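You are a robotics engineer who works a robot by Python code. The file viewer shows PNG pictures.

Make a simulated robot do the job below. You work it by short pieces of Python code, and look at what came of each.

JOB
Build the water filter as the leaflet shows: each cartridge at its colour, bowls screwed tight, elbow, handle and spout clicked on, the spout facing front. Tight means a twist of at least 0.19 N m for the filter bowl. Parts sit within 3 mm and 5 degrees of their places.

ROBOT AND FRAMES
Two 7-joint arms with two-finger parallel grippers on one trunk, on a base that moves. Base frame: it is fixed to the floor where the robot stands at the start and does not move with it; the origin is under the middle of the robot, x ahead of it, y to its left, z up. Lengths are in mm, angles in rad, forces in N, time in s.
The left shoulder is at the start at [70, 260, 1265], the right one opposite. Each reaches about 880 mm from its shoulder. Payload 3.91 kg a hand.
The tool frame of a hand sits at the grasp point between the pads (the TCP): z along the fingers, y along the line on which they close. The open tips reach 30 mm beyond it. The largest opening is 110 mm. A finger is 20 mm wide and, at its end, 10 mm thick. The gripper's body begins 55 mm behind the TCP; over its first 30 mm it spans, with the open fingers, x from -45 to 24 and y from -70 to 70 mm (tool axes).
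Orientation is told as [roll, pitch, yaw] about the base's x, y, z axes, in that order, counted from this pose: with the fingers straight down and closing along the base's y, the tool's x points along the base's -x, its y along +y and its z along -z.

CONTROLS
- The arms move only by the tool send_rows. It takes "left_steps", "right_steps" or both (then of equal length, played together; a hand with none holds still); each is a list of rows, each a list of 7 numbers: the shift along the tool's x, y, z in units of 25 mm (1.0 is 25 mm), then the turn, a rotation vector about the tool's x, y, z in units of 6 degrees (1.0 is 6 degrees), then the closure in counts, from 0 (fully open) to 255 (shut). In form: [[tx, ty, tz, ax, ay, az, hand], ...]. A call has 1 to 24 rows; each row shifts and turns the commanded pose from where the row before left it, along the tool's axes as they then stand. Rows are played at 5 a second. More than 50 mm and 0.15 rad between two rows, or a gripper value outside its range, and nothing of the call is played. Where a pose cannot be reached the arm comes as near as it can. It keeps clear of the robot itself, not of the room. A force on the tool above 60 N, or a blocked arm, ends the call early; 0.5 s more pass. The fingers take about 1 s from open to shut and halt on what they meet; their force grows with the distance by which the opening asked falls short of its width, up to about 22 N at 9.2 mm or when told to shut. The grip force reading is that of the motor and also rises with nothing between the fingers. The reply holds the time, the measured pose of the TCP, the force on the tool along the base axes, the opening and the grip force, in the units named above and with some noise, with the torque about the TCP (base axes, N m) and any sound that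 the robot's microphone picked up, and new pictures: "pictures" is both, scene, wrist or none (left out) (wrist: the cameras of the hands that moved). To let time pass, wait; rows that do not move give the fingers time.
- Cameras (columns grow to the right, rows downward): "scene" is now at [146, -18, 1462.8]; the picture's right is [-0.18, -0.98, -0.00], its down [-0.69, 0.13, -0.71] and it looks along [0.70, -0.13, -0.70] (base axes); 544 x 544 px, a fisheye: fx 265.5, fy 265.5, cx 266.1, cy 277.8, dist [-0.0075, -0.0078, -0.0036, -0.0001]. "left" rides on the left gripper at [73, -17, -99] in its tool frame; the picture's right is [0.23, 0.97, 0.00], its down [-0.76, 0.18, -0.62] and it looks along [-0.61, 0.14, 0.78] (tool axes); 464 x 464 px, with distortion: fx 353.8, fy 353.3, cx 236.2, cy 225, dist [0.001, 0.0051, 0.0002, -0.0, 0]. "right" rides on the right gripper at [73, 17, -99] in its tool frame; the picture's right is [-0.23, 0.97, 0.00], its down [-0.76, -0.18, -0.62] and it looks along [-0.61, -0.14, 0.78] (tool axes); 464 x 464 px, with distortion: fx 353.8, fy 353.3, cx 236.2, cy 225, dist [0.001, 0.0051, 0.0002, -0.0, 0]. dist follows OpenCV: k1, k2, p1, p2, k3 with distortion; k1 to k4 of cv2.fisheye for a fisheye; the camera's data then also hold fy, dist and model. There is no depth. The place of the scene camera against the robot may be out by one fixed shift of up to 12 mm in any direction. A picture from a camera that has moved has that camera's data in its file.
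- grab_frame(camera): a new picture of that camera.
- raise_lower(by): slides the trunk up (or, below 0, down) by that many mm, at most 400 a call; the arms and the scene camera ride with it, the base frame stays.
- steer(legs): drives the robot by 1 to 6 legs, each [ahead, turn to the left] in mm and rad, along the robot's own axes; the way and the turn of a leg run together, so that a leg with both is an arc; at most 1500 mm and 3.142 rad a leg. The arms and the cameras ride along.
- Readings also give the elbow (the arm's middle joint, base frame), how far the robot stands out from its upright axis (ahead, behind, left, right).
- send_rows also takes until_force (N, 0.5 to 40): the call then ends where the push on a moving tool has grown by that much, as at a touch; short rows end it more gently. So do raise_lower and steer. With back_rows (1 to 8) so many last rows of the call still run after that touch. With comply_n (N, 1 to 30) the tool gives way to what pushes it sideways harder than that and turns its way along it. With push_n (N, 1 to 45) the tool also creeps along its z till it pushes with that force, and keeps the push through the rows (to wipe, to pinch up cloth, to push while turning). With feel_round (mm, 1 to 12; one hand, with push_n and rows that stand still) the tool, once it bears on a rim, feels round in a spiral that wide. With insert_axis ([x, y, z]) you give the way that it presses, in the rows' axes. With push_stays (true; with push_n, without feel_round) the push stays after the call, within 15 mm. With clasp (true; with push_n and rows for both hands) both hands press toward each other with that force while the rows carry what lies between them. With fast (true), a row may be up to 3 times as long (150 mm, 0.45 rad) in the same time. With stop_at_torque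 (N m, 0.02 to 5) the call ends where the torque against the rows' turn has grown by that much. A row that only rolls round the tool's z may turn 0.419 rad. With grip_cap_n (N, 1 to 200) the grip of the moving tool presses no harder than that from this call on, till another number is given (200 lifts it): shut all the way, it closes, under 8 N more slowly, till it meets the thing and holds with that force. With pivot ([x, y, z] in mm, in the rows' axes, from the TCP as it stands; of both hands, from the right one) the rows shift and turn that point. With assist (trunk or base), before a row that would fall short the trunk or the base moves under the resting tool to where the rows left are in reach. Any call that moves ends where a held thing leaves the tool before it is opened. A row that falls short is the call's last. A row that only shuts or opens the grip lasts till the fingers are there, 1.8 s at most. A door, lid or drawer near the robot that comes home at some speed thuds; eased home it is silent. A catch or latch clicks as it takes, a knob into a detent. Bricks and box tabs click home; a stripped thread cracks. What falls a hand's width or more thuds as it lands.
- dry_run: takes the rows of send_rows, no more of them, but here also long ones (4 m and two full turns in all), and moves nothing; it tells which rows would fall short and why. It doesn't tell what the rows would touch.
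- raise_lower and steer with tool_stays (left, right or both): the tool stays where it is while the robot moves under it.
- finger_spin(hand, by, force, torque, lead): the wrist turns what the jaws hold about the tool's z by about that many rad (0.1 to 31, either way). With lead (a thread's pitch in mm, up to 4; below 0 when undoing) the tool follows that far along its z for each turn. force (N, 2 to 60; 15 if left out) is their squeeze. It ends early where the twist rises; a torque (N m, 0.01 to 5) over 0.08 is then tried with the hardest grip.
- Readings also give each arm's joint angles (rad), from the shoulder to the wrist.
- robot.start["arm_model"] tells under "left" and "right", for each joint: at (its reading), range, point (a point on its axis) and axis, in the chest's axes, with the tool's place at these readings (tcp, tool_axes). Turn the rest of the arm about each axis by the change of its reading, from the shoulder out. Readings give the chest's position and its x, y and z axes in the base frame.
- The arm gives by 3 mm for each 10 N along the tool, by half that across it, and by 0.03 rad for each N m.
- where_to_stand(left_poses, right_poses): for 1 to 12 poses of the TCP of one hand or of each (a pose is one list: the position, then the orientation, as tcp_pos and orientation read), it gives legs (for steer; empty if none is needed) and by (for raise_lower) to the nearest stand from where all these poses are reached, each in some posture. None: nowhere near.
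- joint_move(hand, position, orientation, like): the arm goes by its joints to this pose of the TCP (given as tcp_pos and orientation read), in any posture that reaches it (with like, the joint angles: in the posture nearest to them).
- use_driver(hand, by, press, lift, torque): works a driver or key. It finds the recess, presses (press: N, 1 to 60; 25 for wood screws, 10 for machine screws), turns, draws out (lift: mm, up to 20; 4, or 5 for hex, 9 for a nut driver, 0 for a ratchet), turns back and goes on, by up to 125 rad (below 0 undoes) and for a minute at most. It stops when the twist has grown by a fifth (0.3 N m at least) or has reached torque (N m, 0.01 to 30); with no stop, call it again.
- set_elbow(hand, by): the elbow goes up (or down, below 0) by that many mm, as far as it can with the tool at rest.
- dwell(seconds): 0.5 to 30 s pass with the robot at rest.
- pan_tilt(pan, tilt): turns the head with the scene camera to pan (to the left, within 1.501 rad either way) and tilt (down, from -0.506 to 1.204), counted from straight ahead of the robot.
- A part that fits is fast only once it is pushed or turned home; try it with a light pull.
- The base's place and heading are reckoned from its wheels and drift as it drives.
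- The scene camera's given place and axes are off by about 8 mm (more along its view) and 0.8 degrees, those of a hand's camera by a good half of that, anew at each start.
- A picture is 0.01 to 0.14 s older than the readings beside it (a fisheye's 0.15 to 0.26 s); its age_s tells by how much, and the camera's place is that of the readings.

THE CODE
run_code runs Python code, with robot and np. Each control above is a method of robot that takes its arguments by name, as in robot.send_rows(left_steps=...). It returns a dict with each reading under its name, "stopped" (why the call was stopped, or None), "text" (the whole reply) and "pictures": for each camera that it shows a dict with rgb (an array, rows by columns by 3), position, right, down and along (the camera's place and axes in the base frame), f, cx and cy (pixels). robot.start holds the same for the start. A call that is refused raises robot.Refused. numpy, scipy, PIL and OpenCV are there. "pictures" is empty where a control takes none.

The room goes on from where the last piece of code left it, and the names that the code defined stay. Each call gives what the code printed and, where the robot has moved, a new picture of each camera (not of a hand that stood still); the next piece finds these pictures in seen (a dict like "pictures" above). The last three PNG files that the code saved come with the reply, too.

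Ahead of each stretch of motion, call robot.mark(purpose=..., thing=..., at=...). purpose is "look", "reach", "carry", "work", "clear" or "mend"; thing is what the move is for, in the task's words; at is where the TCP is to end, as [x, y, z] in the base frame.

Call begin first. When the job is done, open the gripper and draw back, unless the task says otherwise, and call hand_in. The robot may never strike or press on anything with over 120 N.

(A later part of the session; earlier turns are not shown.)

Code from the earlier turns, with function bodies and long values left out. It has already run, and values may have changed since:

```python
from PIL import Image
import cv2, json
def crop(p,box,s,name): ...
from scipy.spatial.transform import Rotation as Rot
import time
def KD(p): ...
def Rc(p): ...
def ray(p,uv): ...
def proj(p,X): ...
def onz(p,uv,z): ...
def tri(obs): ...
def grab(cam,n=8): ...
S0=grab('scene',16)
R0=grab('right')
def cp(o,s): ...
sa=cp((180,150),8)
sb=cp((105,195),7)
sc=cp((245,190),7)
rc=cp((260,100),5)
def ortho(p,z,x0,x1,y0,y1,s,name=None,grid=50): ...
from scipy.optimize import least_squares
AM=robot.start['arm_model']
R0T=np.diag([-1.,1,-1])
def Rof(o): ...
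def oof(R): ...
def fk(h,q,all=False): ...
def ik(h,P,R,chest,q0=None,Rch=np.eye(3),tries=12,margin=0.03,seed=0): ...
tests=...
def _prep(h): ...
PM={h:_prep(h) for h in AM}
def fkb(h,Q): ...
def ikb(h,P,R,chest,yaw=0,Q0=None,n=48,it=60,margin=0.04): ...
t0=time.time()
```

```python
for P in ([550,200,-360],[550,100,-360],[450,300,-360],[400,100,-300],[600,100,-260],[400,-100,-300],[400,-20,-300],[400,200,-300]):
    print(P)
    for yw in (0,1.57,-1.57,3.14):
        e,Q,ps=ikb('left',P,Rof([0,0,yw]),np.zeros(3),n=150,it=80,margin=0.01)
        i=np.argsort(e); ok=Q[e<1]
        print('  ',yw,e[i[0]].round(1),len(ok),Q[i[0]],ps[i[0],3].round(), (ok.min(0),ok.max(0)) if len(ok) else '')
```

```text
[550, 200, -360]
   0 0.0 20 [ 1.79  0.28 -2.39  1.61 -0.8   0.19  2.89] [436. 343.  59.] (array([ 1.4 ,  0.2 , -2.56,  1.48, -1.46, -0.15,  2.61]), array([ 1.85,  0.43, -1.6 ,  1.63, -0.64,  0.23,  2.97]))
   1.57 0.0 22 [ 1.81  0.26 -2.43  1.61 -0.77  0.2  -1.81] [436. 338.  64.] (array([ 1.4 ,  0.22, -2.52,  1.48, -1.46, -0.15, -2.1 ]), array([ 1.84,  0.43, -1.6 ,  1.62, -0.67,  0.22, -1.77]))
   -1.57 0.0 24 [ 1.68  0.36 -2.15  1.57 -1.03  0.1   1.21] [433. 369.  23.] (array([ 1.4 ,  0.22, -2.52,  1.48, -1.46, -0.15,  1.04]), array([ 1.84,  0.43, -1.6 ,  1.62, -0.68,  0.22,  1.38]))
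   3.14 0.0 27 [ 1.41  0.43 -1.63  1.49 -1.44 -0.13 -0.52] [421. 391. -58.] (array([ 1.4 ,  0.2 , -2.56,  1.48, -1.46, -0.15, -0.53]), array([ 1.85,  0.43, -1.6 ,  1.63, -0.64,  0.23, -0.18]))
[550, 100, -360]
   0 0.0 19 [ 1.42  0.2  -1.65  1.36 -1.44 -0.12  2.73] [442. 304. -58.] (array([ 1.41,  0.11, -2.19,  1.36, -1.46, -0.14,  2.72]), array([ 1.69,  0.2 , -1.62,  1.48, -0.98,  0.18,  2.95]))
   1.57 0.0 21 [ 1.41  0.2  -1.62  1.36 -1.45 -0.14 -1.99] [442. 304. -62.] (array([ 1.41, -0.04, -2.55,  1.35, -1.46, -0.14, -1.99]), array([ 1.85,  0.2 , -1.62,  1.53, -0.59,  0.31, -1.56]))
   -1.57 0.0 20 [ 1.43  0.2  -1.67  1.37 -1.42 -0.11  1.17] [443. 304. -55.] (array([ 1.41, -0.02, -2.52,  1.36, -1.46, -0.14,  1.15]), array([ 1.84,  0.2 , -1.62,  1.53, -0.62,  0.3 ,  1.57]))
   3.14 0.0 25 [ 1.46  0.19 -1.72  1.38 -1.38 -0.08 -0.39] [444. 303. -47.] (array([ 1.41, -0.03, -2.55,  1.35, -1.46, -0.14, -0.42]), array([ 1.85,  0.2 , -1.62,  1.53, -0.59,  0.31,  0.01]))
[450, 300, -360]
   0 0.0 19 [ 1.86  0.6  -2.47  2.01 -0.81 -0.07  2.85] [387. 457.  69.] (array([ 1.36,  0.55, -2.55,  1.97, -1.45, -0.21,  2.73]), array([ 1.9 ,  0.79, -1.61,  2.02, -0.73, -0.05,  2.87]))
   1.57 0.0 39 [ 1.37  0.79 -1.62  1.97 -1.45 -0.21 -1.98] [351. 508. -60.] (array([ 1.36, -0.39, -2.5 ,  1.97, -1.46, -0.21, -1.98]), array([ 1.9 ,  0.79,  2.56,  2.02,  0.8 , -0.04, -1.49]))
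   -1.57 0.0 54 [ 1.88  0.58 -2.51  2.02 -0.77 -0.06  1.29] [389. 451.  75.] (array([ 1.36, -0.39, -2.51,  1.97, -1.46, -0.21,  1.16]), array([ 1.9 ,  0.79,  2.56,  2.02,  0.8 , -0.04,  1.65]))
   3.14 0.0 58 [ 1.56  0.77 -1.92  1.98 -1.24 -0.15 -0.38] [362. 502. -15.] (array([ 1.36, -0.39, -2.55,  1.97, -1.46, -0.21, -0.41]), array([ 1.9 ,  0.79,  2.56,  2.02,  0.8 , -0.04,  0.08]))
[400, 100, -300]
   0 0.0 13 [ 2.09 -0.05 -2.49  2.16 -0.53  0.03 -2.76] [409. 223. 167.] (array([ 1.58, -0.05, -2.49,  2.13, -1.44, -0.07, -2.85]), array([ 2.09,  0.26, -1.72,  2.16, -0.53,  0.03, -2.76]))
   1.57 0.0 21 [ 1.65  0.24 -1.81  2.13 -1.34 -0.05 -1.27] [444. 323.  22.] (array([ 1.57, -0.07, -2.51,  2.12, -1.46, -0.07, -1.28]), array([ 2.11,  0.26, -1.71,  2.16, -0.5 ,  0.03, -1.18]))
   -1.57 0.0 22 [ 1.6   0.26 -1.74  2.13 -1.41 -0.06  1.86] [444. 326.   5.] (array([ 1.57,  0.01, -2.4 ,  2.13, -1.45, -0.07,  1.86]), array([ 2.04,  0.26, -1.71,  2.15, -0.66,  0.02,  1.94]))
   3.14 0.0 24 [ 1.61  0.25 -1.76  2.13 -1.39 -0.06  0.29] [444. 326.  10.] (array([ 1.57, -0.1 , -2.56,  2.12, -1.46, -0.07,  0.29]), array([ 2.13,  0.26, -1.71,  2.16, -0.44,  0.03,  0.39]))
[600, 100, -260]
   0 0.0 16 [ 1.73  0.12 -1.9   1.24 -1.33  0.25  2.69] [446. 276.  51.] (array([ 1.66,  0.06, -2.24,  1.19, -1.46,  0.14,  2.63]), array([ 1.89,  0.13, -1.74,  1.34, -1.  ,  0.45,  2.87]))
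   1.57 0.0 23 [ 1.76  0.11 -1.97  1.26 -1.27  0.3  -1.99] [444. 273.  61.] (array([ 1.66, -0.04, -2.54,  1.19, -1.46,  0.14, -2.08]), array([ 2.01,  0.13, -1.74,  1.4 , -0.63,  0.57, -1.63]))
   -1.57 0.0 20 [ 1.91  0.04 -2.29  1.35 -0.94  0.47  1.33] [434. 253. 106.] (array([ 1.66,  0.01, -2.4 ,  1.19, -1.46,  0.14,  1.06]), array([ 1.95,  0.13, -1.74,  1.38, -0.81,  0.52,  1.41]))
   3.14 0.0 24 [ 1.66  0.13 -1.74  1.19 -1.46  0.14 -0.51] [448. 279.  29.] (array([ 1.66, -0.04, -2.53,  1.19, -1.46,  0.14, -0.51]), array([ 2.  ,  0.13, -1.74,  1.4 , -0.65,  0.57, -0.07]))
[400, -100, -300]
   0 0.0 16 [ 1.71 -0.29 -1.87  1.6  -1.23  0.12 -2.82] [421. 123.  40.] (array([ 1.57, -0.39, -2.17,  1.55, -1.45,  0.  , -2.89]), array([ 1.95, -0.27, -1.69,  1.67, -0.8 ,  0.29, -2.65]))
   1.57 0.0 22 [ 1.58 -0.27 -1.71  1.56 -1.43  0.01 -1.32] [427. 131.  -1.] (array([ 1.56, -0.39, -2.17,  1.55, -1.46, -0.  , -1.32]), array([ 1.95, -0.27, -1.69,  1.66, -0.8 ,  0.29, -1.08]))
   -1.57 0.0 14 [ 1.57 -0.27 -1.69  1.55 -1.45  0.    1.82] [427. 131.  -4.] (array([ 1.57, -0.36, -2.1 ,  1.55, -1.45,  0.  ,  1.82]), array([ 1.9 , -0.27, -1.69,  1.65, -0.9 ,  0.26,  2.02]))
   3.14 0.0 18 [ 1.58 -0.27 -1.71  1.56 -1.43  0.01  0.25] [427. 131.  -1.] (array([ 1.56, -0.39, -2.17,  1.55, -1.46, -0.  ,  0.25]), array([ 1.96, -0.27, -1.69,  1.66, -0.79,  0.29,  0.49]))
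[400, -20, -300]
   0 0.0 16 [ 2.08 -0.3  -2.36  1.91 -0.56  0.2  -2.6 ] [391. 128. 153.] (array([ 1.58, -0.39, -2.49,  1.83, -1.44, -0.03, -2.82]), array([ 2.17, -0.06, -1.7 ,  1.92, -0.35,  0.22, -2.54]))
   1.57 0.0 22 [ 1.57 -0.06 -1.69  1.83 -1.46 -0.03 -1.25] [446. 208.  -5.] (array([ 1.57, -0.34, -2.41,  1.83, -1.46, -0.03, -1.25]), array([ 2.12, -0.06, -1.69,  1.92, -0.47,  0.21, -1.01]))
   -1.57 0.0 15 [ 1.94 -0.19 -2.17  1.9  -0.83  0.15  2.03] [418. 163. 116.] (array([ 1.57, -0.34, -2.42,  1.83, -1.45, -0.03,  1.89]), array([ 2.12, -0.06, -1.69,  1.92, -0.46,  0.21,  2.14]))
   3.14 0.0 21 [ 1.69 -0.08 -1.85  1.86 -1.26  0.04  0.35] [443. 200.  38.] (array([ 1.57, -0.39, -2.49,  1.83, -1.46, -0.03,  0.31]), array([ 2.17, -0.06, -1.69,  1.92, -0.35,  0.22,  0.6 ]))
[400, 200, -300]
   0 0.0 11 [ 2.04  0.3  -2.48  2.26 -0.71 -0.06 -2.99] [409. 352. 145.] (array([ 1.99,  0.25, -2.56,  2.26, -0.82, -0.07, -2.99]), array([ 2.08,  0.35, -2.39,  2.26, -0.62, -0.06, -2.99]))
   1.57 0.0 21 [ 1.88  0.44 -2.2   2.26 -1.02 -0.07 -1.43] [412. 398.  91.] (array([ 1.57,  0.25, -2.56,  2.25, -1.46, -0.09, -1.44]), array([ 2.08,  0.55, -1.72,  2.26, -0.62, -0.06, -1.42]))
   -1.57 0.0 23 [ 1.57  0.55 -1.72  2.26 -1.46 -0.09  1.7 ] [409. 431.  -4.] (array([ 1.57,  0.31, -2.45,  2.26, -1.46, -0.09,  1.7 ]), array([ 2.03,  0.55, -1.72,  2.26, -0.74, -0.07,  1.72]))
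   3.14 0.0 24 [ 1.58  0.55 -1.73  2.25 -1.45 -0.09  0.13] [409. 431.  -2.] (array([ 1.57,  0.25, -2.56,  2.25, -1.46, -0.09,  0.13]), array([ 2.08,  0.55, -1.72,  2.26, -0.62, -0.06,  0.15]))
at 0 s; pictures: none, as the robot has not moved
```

```python
robot.mark(purpose='reach',thing='water filter parts on the table',at=[588,-526,1208])
r=robot.steer(legs=[[225,0]]); print(r['text'])
r=robot.pan_tilt(pan=-0.2,tilt=0.9); ST=r
S1=grab('scene',8); L1=grab('left',4); R1=grab('right',4)
crop(S1,(170,100,370,240),6,'a.png')
_=ortho(S1,882,480,1000,-550,380,1.6,'b.png')
```

```text
clock: 2.2
left_tcp_pos: [820.4, 223.3, 1166.8]
left_orientation: [0.0, 0.002, 0.002]
left_force: [0.3, 0.7, -0.9]
left_moment: [-0.01, -0.01, 0.0]
left_width: 110.0
left_grip_force: 0.0
left_joint angles: [2.082, 0.351, -1.981, 1.365, -1.459, 0.511, 2.515]
left_elbow: [620.5, 363.0, 1432.6]
right_tcp_pos: [590.7, -525.7, 1206.7]
right_orientation: [0.001, 0.002, 0.003]
right_force: [0.9, -0.3, -0.6]
right_moment: [0.01, 0.01, -0.01]
right_width: 110.3
right_grip_force: 0.0
right_joint angles: [-0.058, 2.405, -0.11, 2.007, -0.991, 0.661, 2.189]
right_elbow: [345.7, -516.3, 1540.9]
trunk travel left (down, up): [-775.0, 165.0]
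robot x, y, heading: [225.5, 1.1, 0.002]
stands out: [649.0, 284.0, 445.0, 597.0]
chest position: [227.9, 0.2, 1264.1]
chest axes: [[1.0, 0.0023, -0.0019], [-0.0023, 1.0, 0.0001], [0.0019, -0.0001, 1.0]]
head pan, tilt: [-0.183, 0.782]
at 3 s; pictures: scene, right, left, a.png, b.png
```

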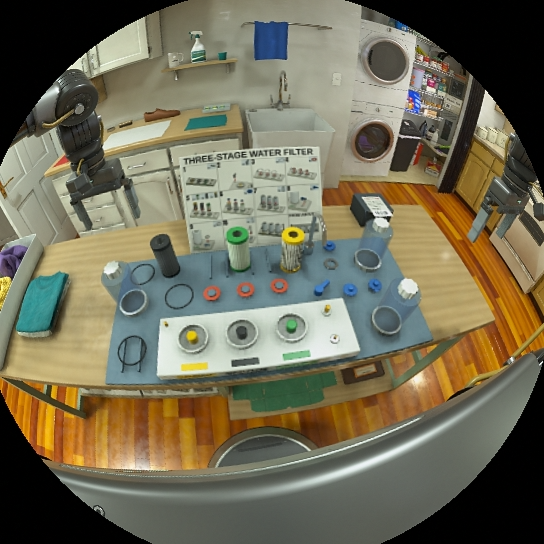

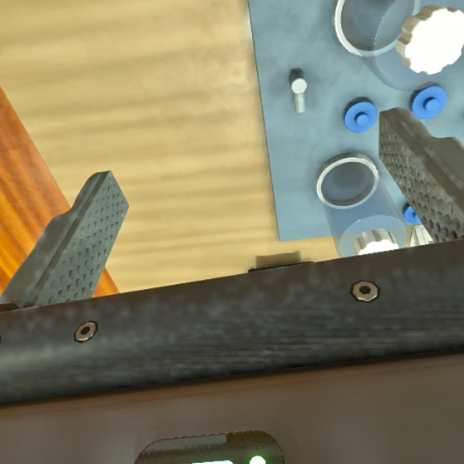

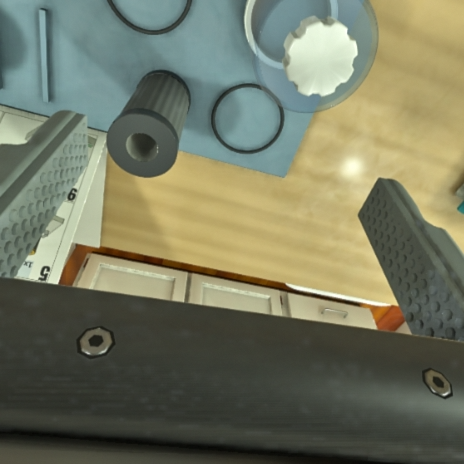

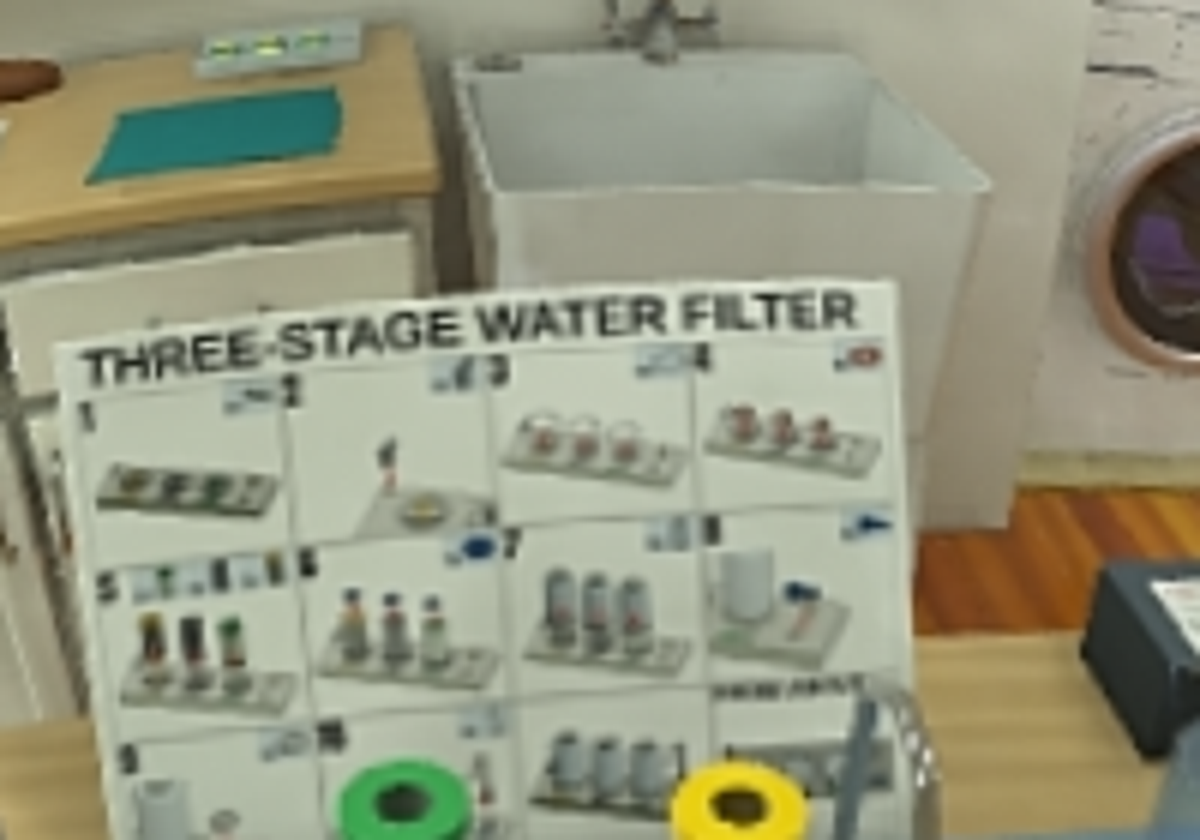

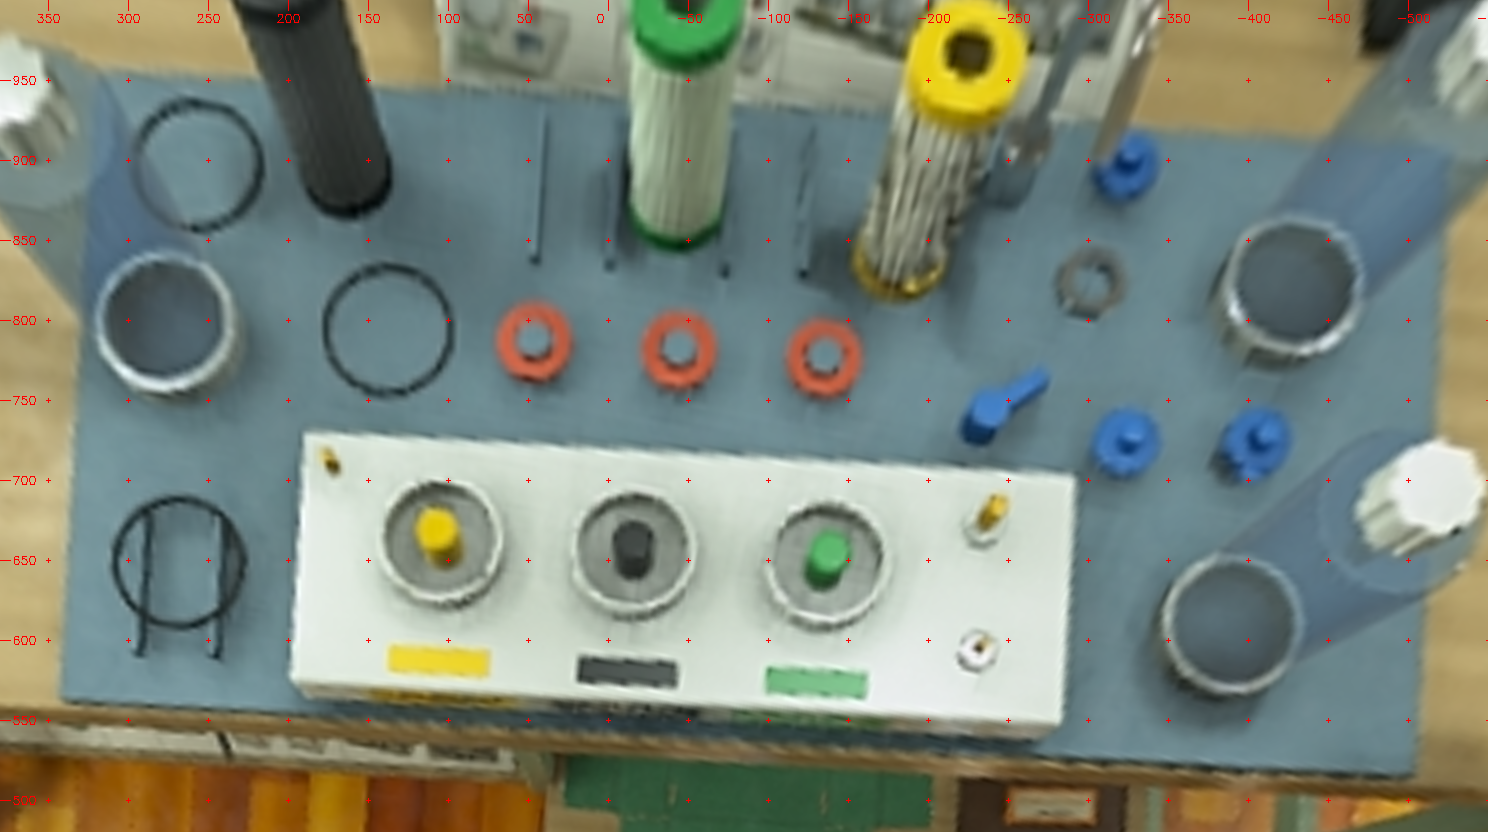

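```python
s1a=cp((170,100),6)
TL=tri([(S0,sa(80,115)),(S1,s1a(55,343))]); TR=tri([(S0,sa(975,62)),(S1,s1a(897,281))]); print(TL,TR)
print(onz(S0,sa(125,748),880),onz(S0,sa(1005,680),880))
# camera mounts in tool frame
def mount(p,r,h):
    R=Rof(r[h+'_orientation']); return R.T@(p['position']-np.array(r[h+'_tcp_pos'])),R.T@Rc(p)
for h,p in (('left',L1),('right',R1)): print(h,*mount(p,ST,h))
crop(S1,(180,200,350,290),8,'a.png')
crop(R1,(270,0,464,260),5,'b.png')
crop(L1,(0,0,400,290),3,'c.png')
print(ST['text'])
```

```text
(array([1048.04,   84.54, 1156.33]), [1.1, 1.1]) (array([1079.43, -325.55, 1133.82]), [2.0, 2.0])
[951.83 100.45 880.  ] [ 925.49 -314.07  880.  ]
left [ 73.73 -16.95 -99.8 ] [[ 0.23 -0.76 -0.61]
 [ 0.97  0.18  0.14]
 [-0.   -0.62  0.78]]
right [ 74.85  17.02 -99.28] [[-0.23 -0.76 -0.61]
 [ 0.97 -0.18 -0.14]
 [-0.   -0.62  0.78]]
clock: 3.2
left_tcp_pos: [818.6, 222.7, 1167.3]
left_orientation: [0.0, 0.0, 0.002]
left_force: [0.0, 0.2, 0.7]
left_moment: [0.0, 0.0, -0.03]
left_width: 110.0
left_grip_force: 0.0
left_joint angles: [2.082, 0.351, -1.981, 1.367, -1.459, 0.511, 2.515]
left_elbow: [618.4, 363.1, 1430.8]
right_tcp_pos: [590.5, -526.1, 1207.7]
right_orientation: [0.001, 0.0, 0.003]
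right_force: [0.6, 0.3, 0.0]
right_moment: [0.03, 0.02, -0.02]
right_width: 110.3
right_grip_force: 0.1
right_joint angles: [-0.058, 2.405, -0.11, 2.007, -0.991, 0.661, 2.189]
right_elbow: [345.7, -516.3, 1540.9]
trunk travel left (down, up): [-775.0, 165.0]
robot x, y, heading: [225.3, 1.1, 0.002]
stands out: [647.0, 284.0, 444.0, 597.0]
chest position: [226.4, -0.4, 1264.8]
chest axes: [[1.0, 0.0023, -0.0004], [-0.0023, 1.0, 0.0001], [0.0004, -0.0001, 1.0]]
head pan, tilt: [-0.199, 0.899]
at 3 s; pictures: a.png, b.png, c.png
```

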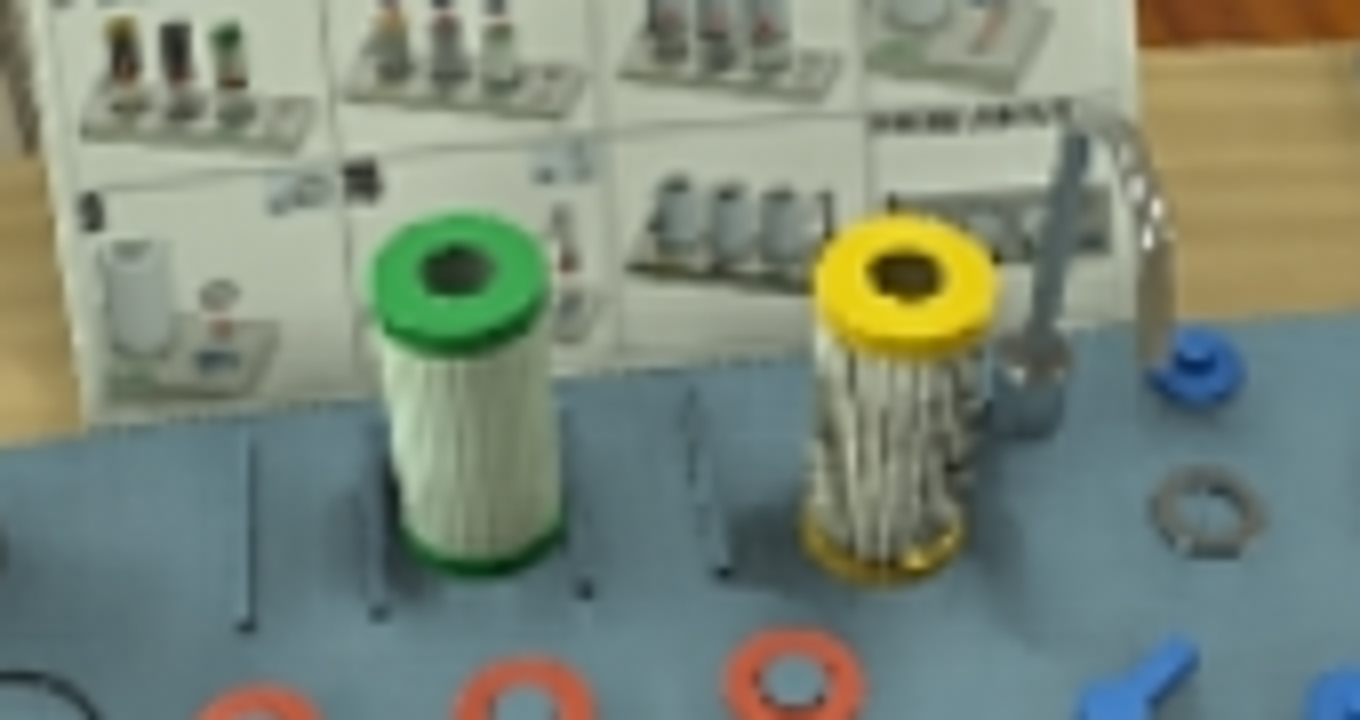

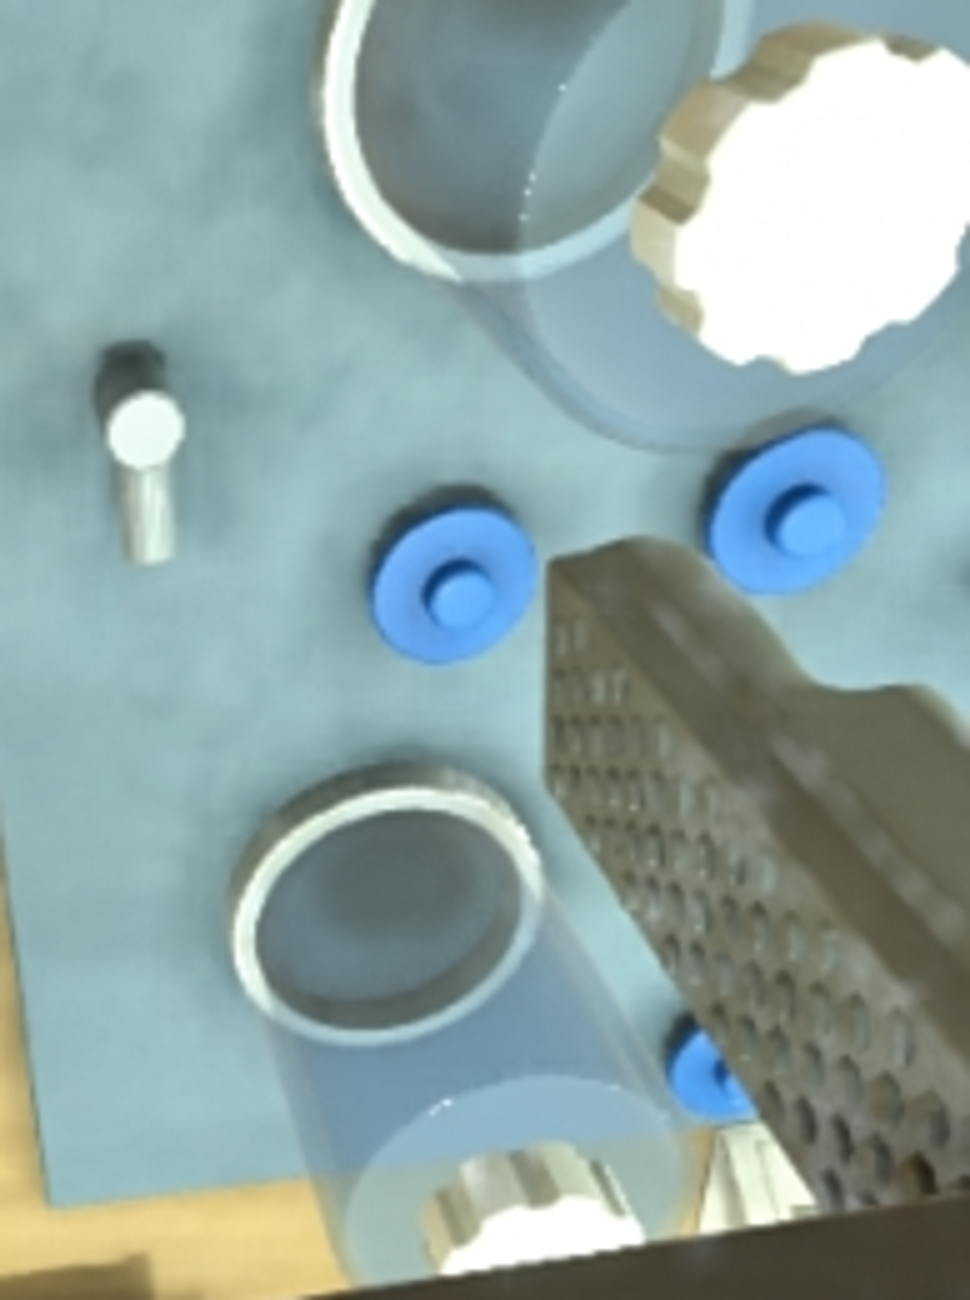

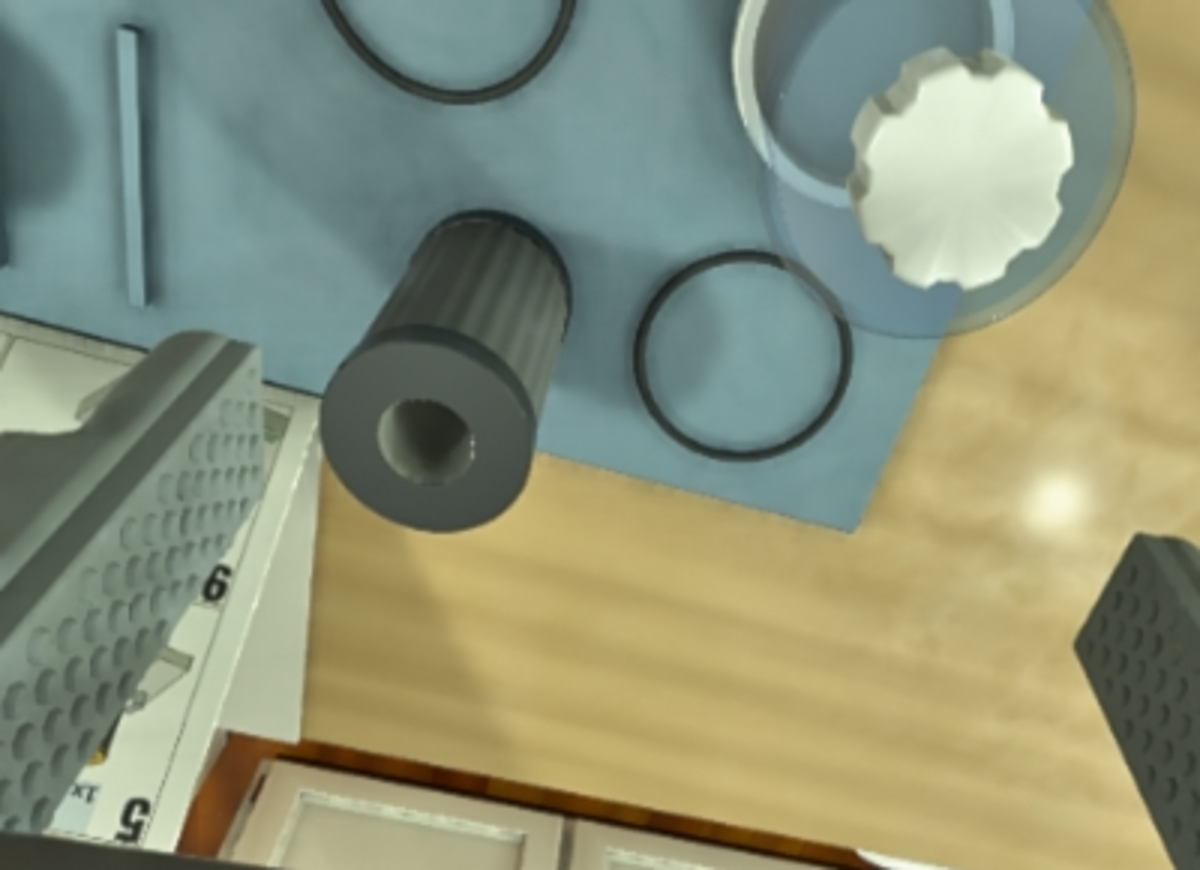

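```python
from scipy.spatial.transform import Slerp
from scipy.interpolate import PchipInterpolator
MNT={'left':(np.array([73.,-17,-99]),mount(L1,ST,'left')[1]),'right':(np.array([73.,17,-99]),mount(R1,ST,'right')[1])}
CMD={h:[np.array(ST[h+'_tcp_pos'],float),Rof(ST[h+'_orientation']),0] for h in ('left','right')}
def vcam(h,P,R):
    p=dict(L1 if h=='left' else R1); p['position']=np.array(P)+R@MNT[h][0]; C=R@MNT[h][1]
    p['right'],p['down'],p['along']=C.T; return p
def RY(yaw,lean=0):  # lean>0: fingers tip away from the camera side (forward at yaw 0)
    return Rot.from_euler('z',yaw).as_matrix()@Rot.from_euler('y',-lean).as_matrix()@R0T
def cnt(w): return float(np.clip(255*(1-w/110.),0,255))
def path(h,wps,v=40,w=0.12,n=None,ease=True,start=None):
    """wps: list of (P,R or None,grip or None) -> list of poses along a smooth path"""
    P0,R0,g0=start or CMD[h]; Ps=[np.array(P0,float)]; Rs=[R0]; gs=[g0]
    for wp in wps:
        wp=list(wp)+[None]*(3-len(wp))
        Ps.append(np.array(wp[0],float) if wp[0] is not None else Ps[-1]); Rs.append(wp[1] if wp[1] is not None else Rs[-1]); gs.append(wp[2] if wp[2] is not None else gs[-1])
    d=[max(np.linalg.norm(Ps[i+1]-Ps[i])/v,Rot.from_matrix(Rs[i].T@Rs[i+1]).magnitude()/w,1e-3) for i in range(len(Ps)-1)]
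    s=np.r_[0,np.cumsum(d)]; T=s[-1]
    f=PchipInterpolator(s,np.array(Ps)); sl=Slerp(s,Rot.from_matrix(np.array(Rs)))
    N=n or int(np.ceil(T+(1.0 if ease and T>1.5 else 0)))
    while True:
        wt=np.ones(N)
        if ease and N>=3: wt[0]=.6; wt[-1]=.45
        u=np.clip(np.cumsum(wt)/wt.sum()*T,0,T)
        out=[(f(x),sl(x).as_matrix(),float(np.interp(x,s,gs))) for x in u]
        pr=[(Ps[0],Rs[0],g0)]+out
        if all(np.linalg.norm(b[0]-a[0])<49 and Rot.from_matrix(a[1].T@b[1]).magnitude()<.148 for a,b in zip(pr,pr[1:])): return out
        N+=1
def rows_of(h,poses,start=None):
    P,R,_=start or CMD[h]; rows=[]
    for p,r,g in poses:
        rows.append([float(x) for x in np.r_[R.T@(p-P)/25,Rot.from_matrix(R.T@r).as_rotvec()/np.radians(6),g]]); P,R=p,r
    return rows
def brief(r,hs=('left','right')):
    for h in hs:
        e=np.array(r[h+'_tcp_pos'])-CMD[h][0]
        print(h,'tcp',r[h+'_tcp_pos'],'ori',r[h+'_orientation'],'err',e.round(1),'F',r[h+'_force'],'M',r[h+'_moment'],'w',r[h+'_width'],'gf',r[h+'_grip_force'],'q',np.round(r[h+'_joint angles'],2))
    known=('clock','left_','right_','trunk','robot x','stands','chest','head pan')
    print('t',r['clock'],'chest',r['chest position'],'stopped:',r['stopped'],[l for l in r['text'].split('\n') if not l.startswith(known)])
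def sync(h,r=None):
    r=r or ST; CMD[h][0]=np.array(r[h+'_tcp_pos'],float); CMD[h][1]=Rof(r[h+'_orientation'])
def play(left=None,right=None,dry=False,quiet=False,**kw):
    global ST
    ps={h:p for h,p in (('left',left),('right',right)) if p is not None}
    N=max(len(p) for p in ps.values())
    for h in ps: ps[h]=ps[h]+[ps[h][-1]]*(N-len(ps[h]))
    if dry:
        for h in ps:
            k=int(np.ceil(N/24)); sub=ps[h][::-1][::k][::-1]
            print(h,N,'rows;',robot.dry_run(**{h+'_steps':rows_of(h,sub)})['text'])
        return
    nc=int(np.ceil(N/24)); m=int(np.ceil(N/nc))
    for i in range(0,N,m):
        r=robot.send_rows(**{h+'_steps':rows_of(h,ps[h][i:i+m]) for h in ps},**kw); ST=r
        for h in ps: CMD[h]=list(ps[h][i:i+m][-1])
        if r['stopped']: break
    if not quiet: brief(r,list(ps))
    if r['stopped']:
        for h in ps: sync(h,r)
    return r
def both(lw,rw,**k):
    n=max(len(path('left',lw,**k)),len(path('right',rw,**k)))
    return dict(left=path('left',lw,n=n,**k),right=path('right',rw,n=n,**k))
LF=np.array([[1050,88,1150],[1030,-326,1150],[925,-314,880],[952,100,880.]])
def sim(h,P,R,pts,name):
    p=vcam(h,P,R); im=(L1 if h=='left' else R1)['rgb'].copy()
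    u=proj(p,pts).astype(np.int32); cv2.polylines(im,[u],True,(255,0,0),2); print(p['position'],u.tolist()); Image.fromarray(im).save(name)
PL=np.array([800,-10,1215.]); RL=RY(-0.55,0.40)
sim('left',PL,RL,LF,'a.png')
play(left=path('left',[(PL,RL)]),dry=True)
rb=cp((270,0),5)
eb=tri([(R0,rc(281,668)),(R1,rb(146,430))]); print('elbow top',eb); print('tube end',tri([(R0,rc(283,738)),(R1,rb(151,560))]))
print('cap',tri([(R0,rc(517,755)),(R1,rb(462,598))]))
```

```text
[ 700.93   30.8  1277.76] [[431, 282], [64, 288], [79, 74], [409, 6]]
left 7 rows; every row is in reach
elbow top (array([ 657.39, -468.52,  886.81]), [1.2, 1.2])
tube end (array([ 689.34, -470.51,  884.2 ]), [1.0, 1.0])
cap (array([ 717.78, -396.12,  880.7 ]), [1.2, 1.2])
at 3 s; pictures: scene, a.png
```

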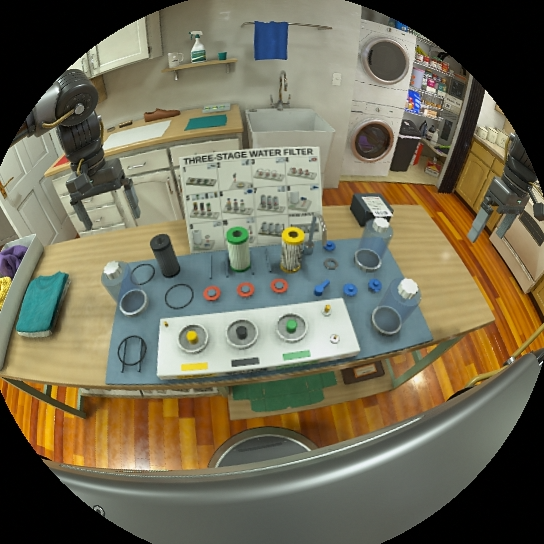

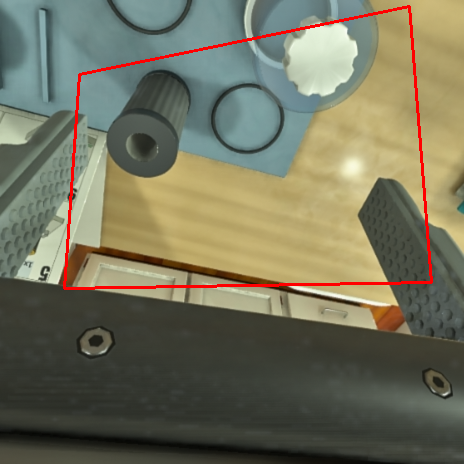

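```python
VIEWS={}
def keep(name,h,n=4):
    p=grab(h,n); p['hand']=h
    if h!='scene': p['tcp']=np.array(ST[h+'_tcp_pos']); p['R']=Rof(ST[h+'_orientation']); p['cmd']=[np.copy(c) for c in CMD[h]]
    VIEWS[name]=p; return p
robot.mark(purpose='look',thing='leaflet',at=list(PL))
r=play(left=path('left',[(PL,RL)]))
L2=keep('L2','left',8)
im=np.ascontiguousarray(L2['rgb'][:310][::-1,::-1])
crop(im,(0,0,464,310),3.4,'a.png'); crop(im,(40,0,250,170),7,'b.png'); crop(im,(210,20,420,260),6,'c.png')
```

```text
left tcp [800.2, -9.0, 1215.9] ori [0.001, -0.4, -0.548] err [0.2 1.  0.9] F [0.4, -0.7, 0.3] M [0.01, -0.04, 0.0] w 110.0 gf 0.1 q [ 2.17  0.08 -1.83  1.55 -1.12  0.28  2.58]
t 5.1 chest [226.7, 0.0, 1262.7] stopped: None ["left joints allow a turn about the tool's z of: [5.934, -0.524]"]
at 5 s; pictures: scene, left, a.png, b.png, c.png
```

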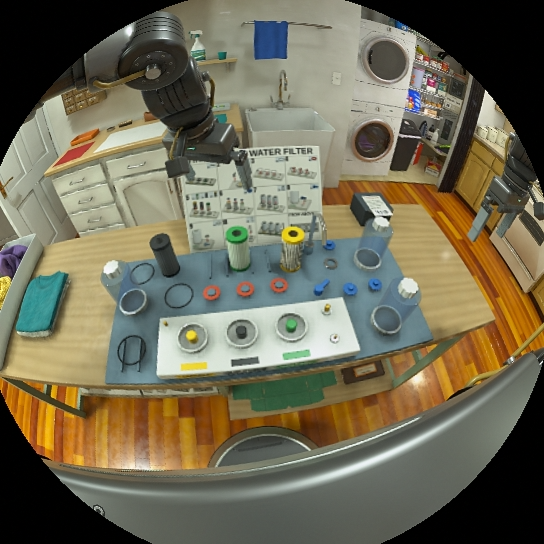

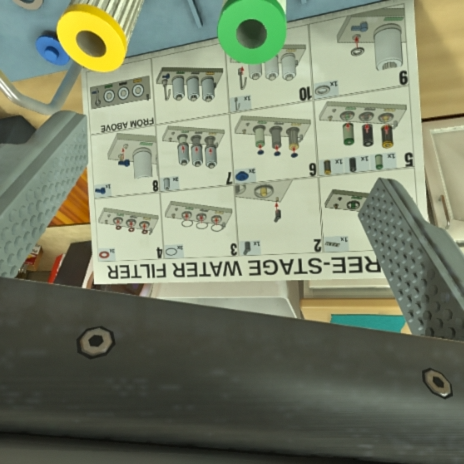

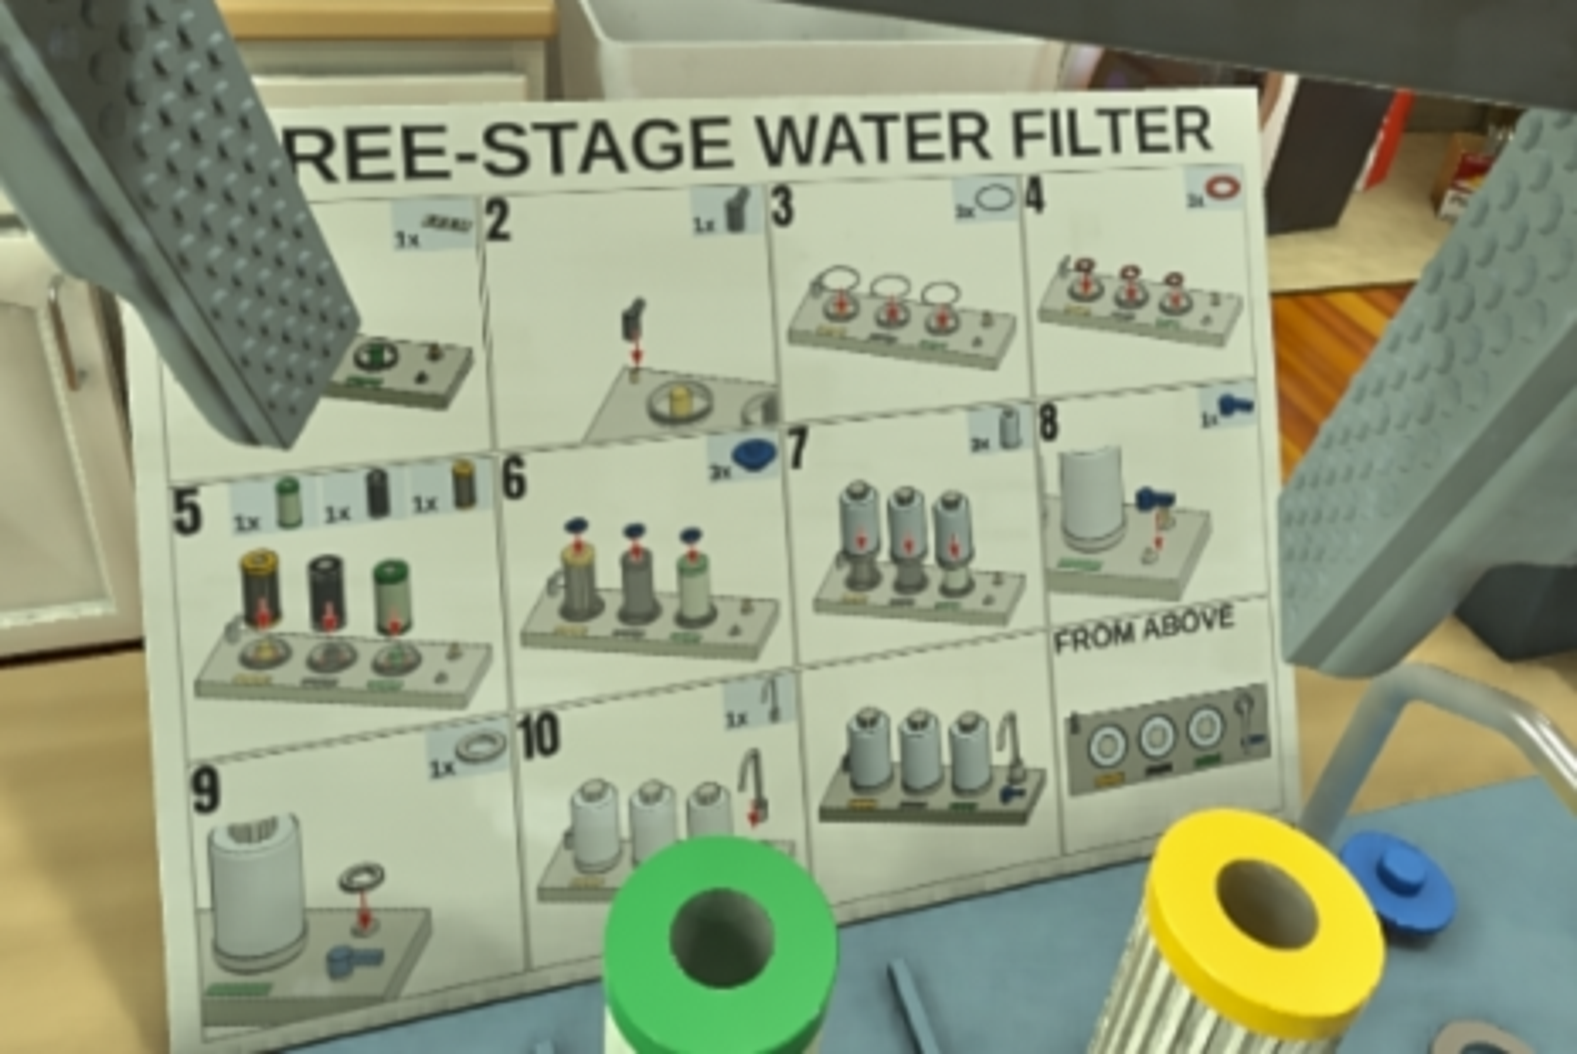

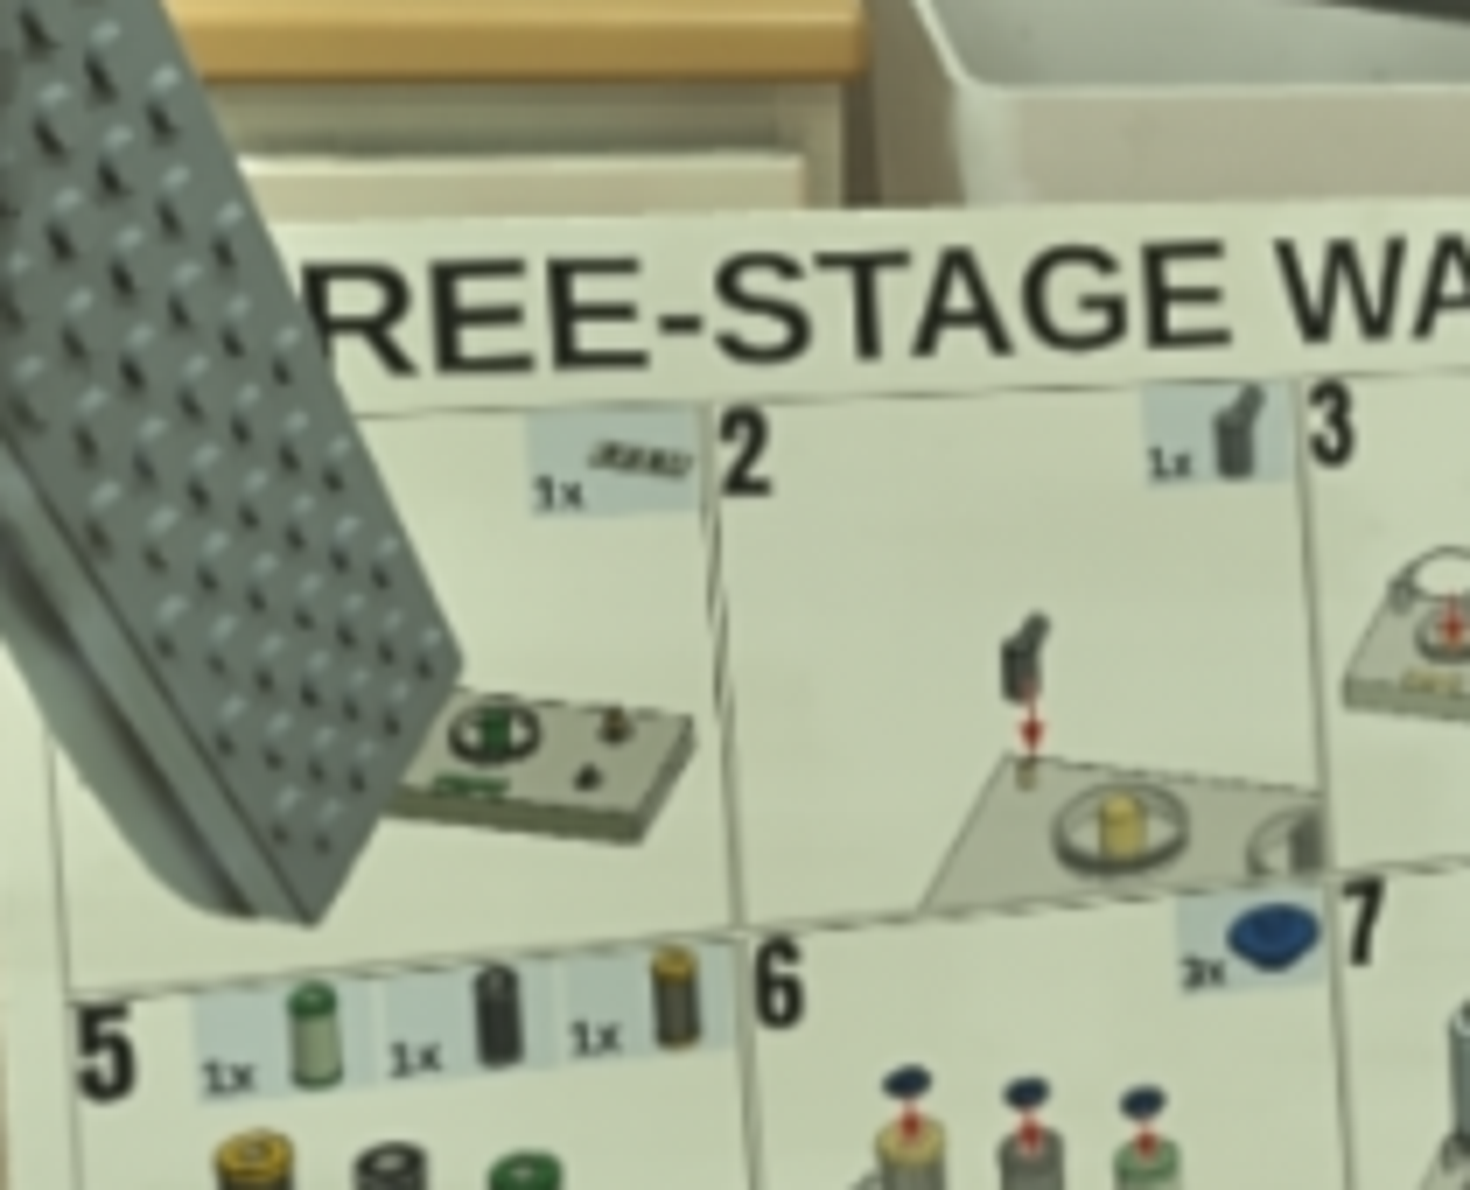

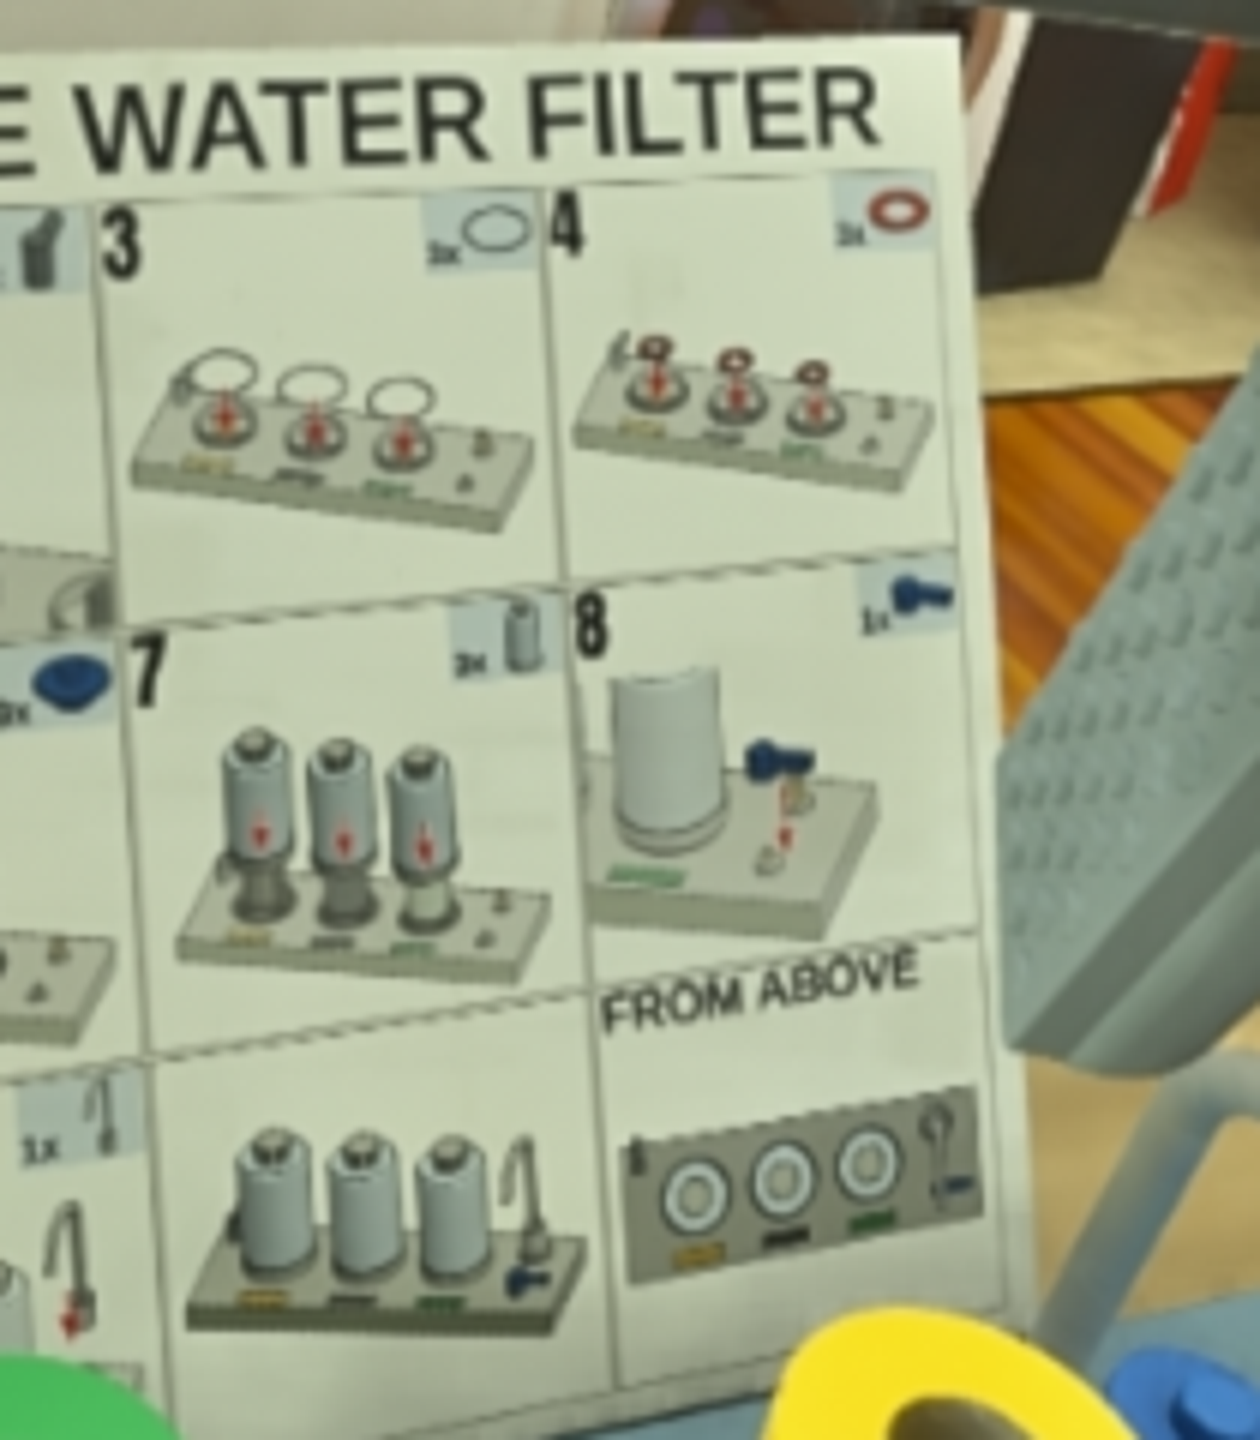

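```python
S2=keep('S2','scene',8)
def boxpts(x0,x1,y0,y1,z0,z1):
    c=np.array([[x,y,z] for x in (x0,x1) for y in (y0,y1) for z in (z0,z1)],float)
    return [(c[i],c[j]) for i in range(8) for j in range(i) if bin(i^j).count('1')==1]
def overlay(p,box,s,segs,name=None,col=(255,0,0),pts=()):
    im=np.array(Image.fromarray(p['rgb']).crop(box).resize((int((box[2]-box[0])*s),int((box[3]-box[1])*s)),Image.BICUBIC))
    f=lambda X:((proj(p,np.atleast_2d(X))-box[:2]+.5)*s-.5)
    for sg in segs:
        X=np.linspace(sg[0],sg[1],8) if len(sg)==2 else np.array(sg)
        cv2.polylines(im,[(f(X)*8).astype(np.int32)],False,col,1,cv2.LINE_AA,3)
    for X in pts: cv2.drawMarker(im,tuple(int(round(a)) for a in f(X)[0]),(255,0,255),0,9)
    if name: Image.fromarray(im).save(name)
    return im
def toolsegs(P,R,w=110):
    sg=boxpts(-45,24,-70,70,-85,-55)+boxpts(-10,10,w/2,w/2+10,-55,30)+boxpts(-10,10,-w/2-10,-w/2,-55,30)
    return [(P+R@a,P+R@b) for a,b in sg]
P=np.array(ST['left_tcp_pos']);R=Rof(ST['left_orientation'])
_=overlay(S2,(130,50,280,210),7,toolsegs(P,R),'a.png',pts=[P+R@MNT['left'][0]])
P=np.array([818.6,222.7,1167.3]);R=Rof([0,0,.002])
_=overlay(S1,(40,110,170,250),8,toolsegs(P,R),'b.png',pts=[P+R@MNT['left'][0]])
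P=np.array(ST['right_tcp_pos']);R=Rof(ST['right_orientation'])
_=overlay(S2,(450,120,544,260),8,toolsegs(P,R),'c.png',pts=[P+R@MNT['right'][0]])
```

```text
at 5 s; pictures: a.png, b.png, c.png
```

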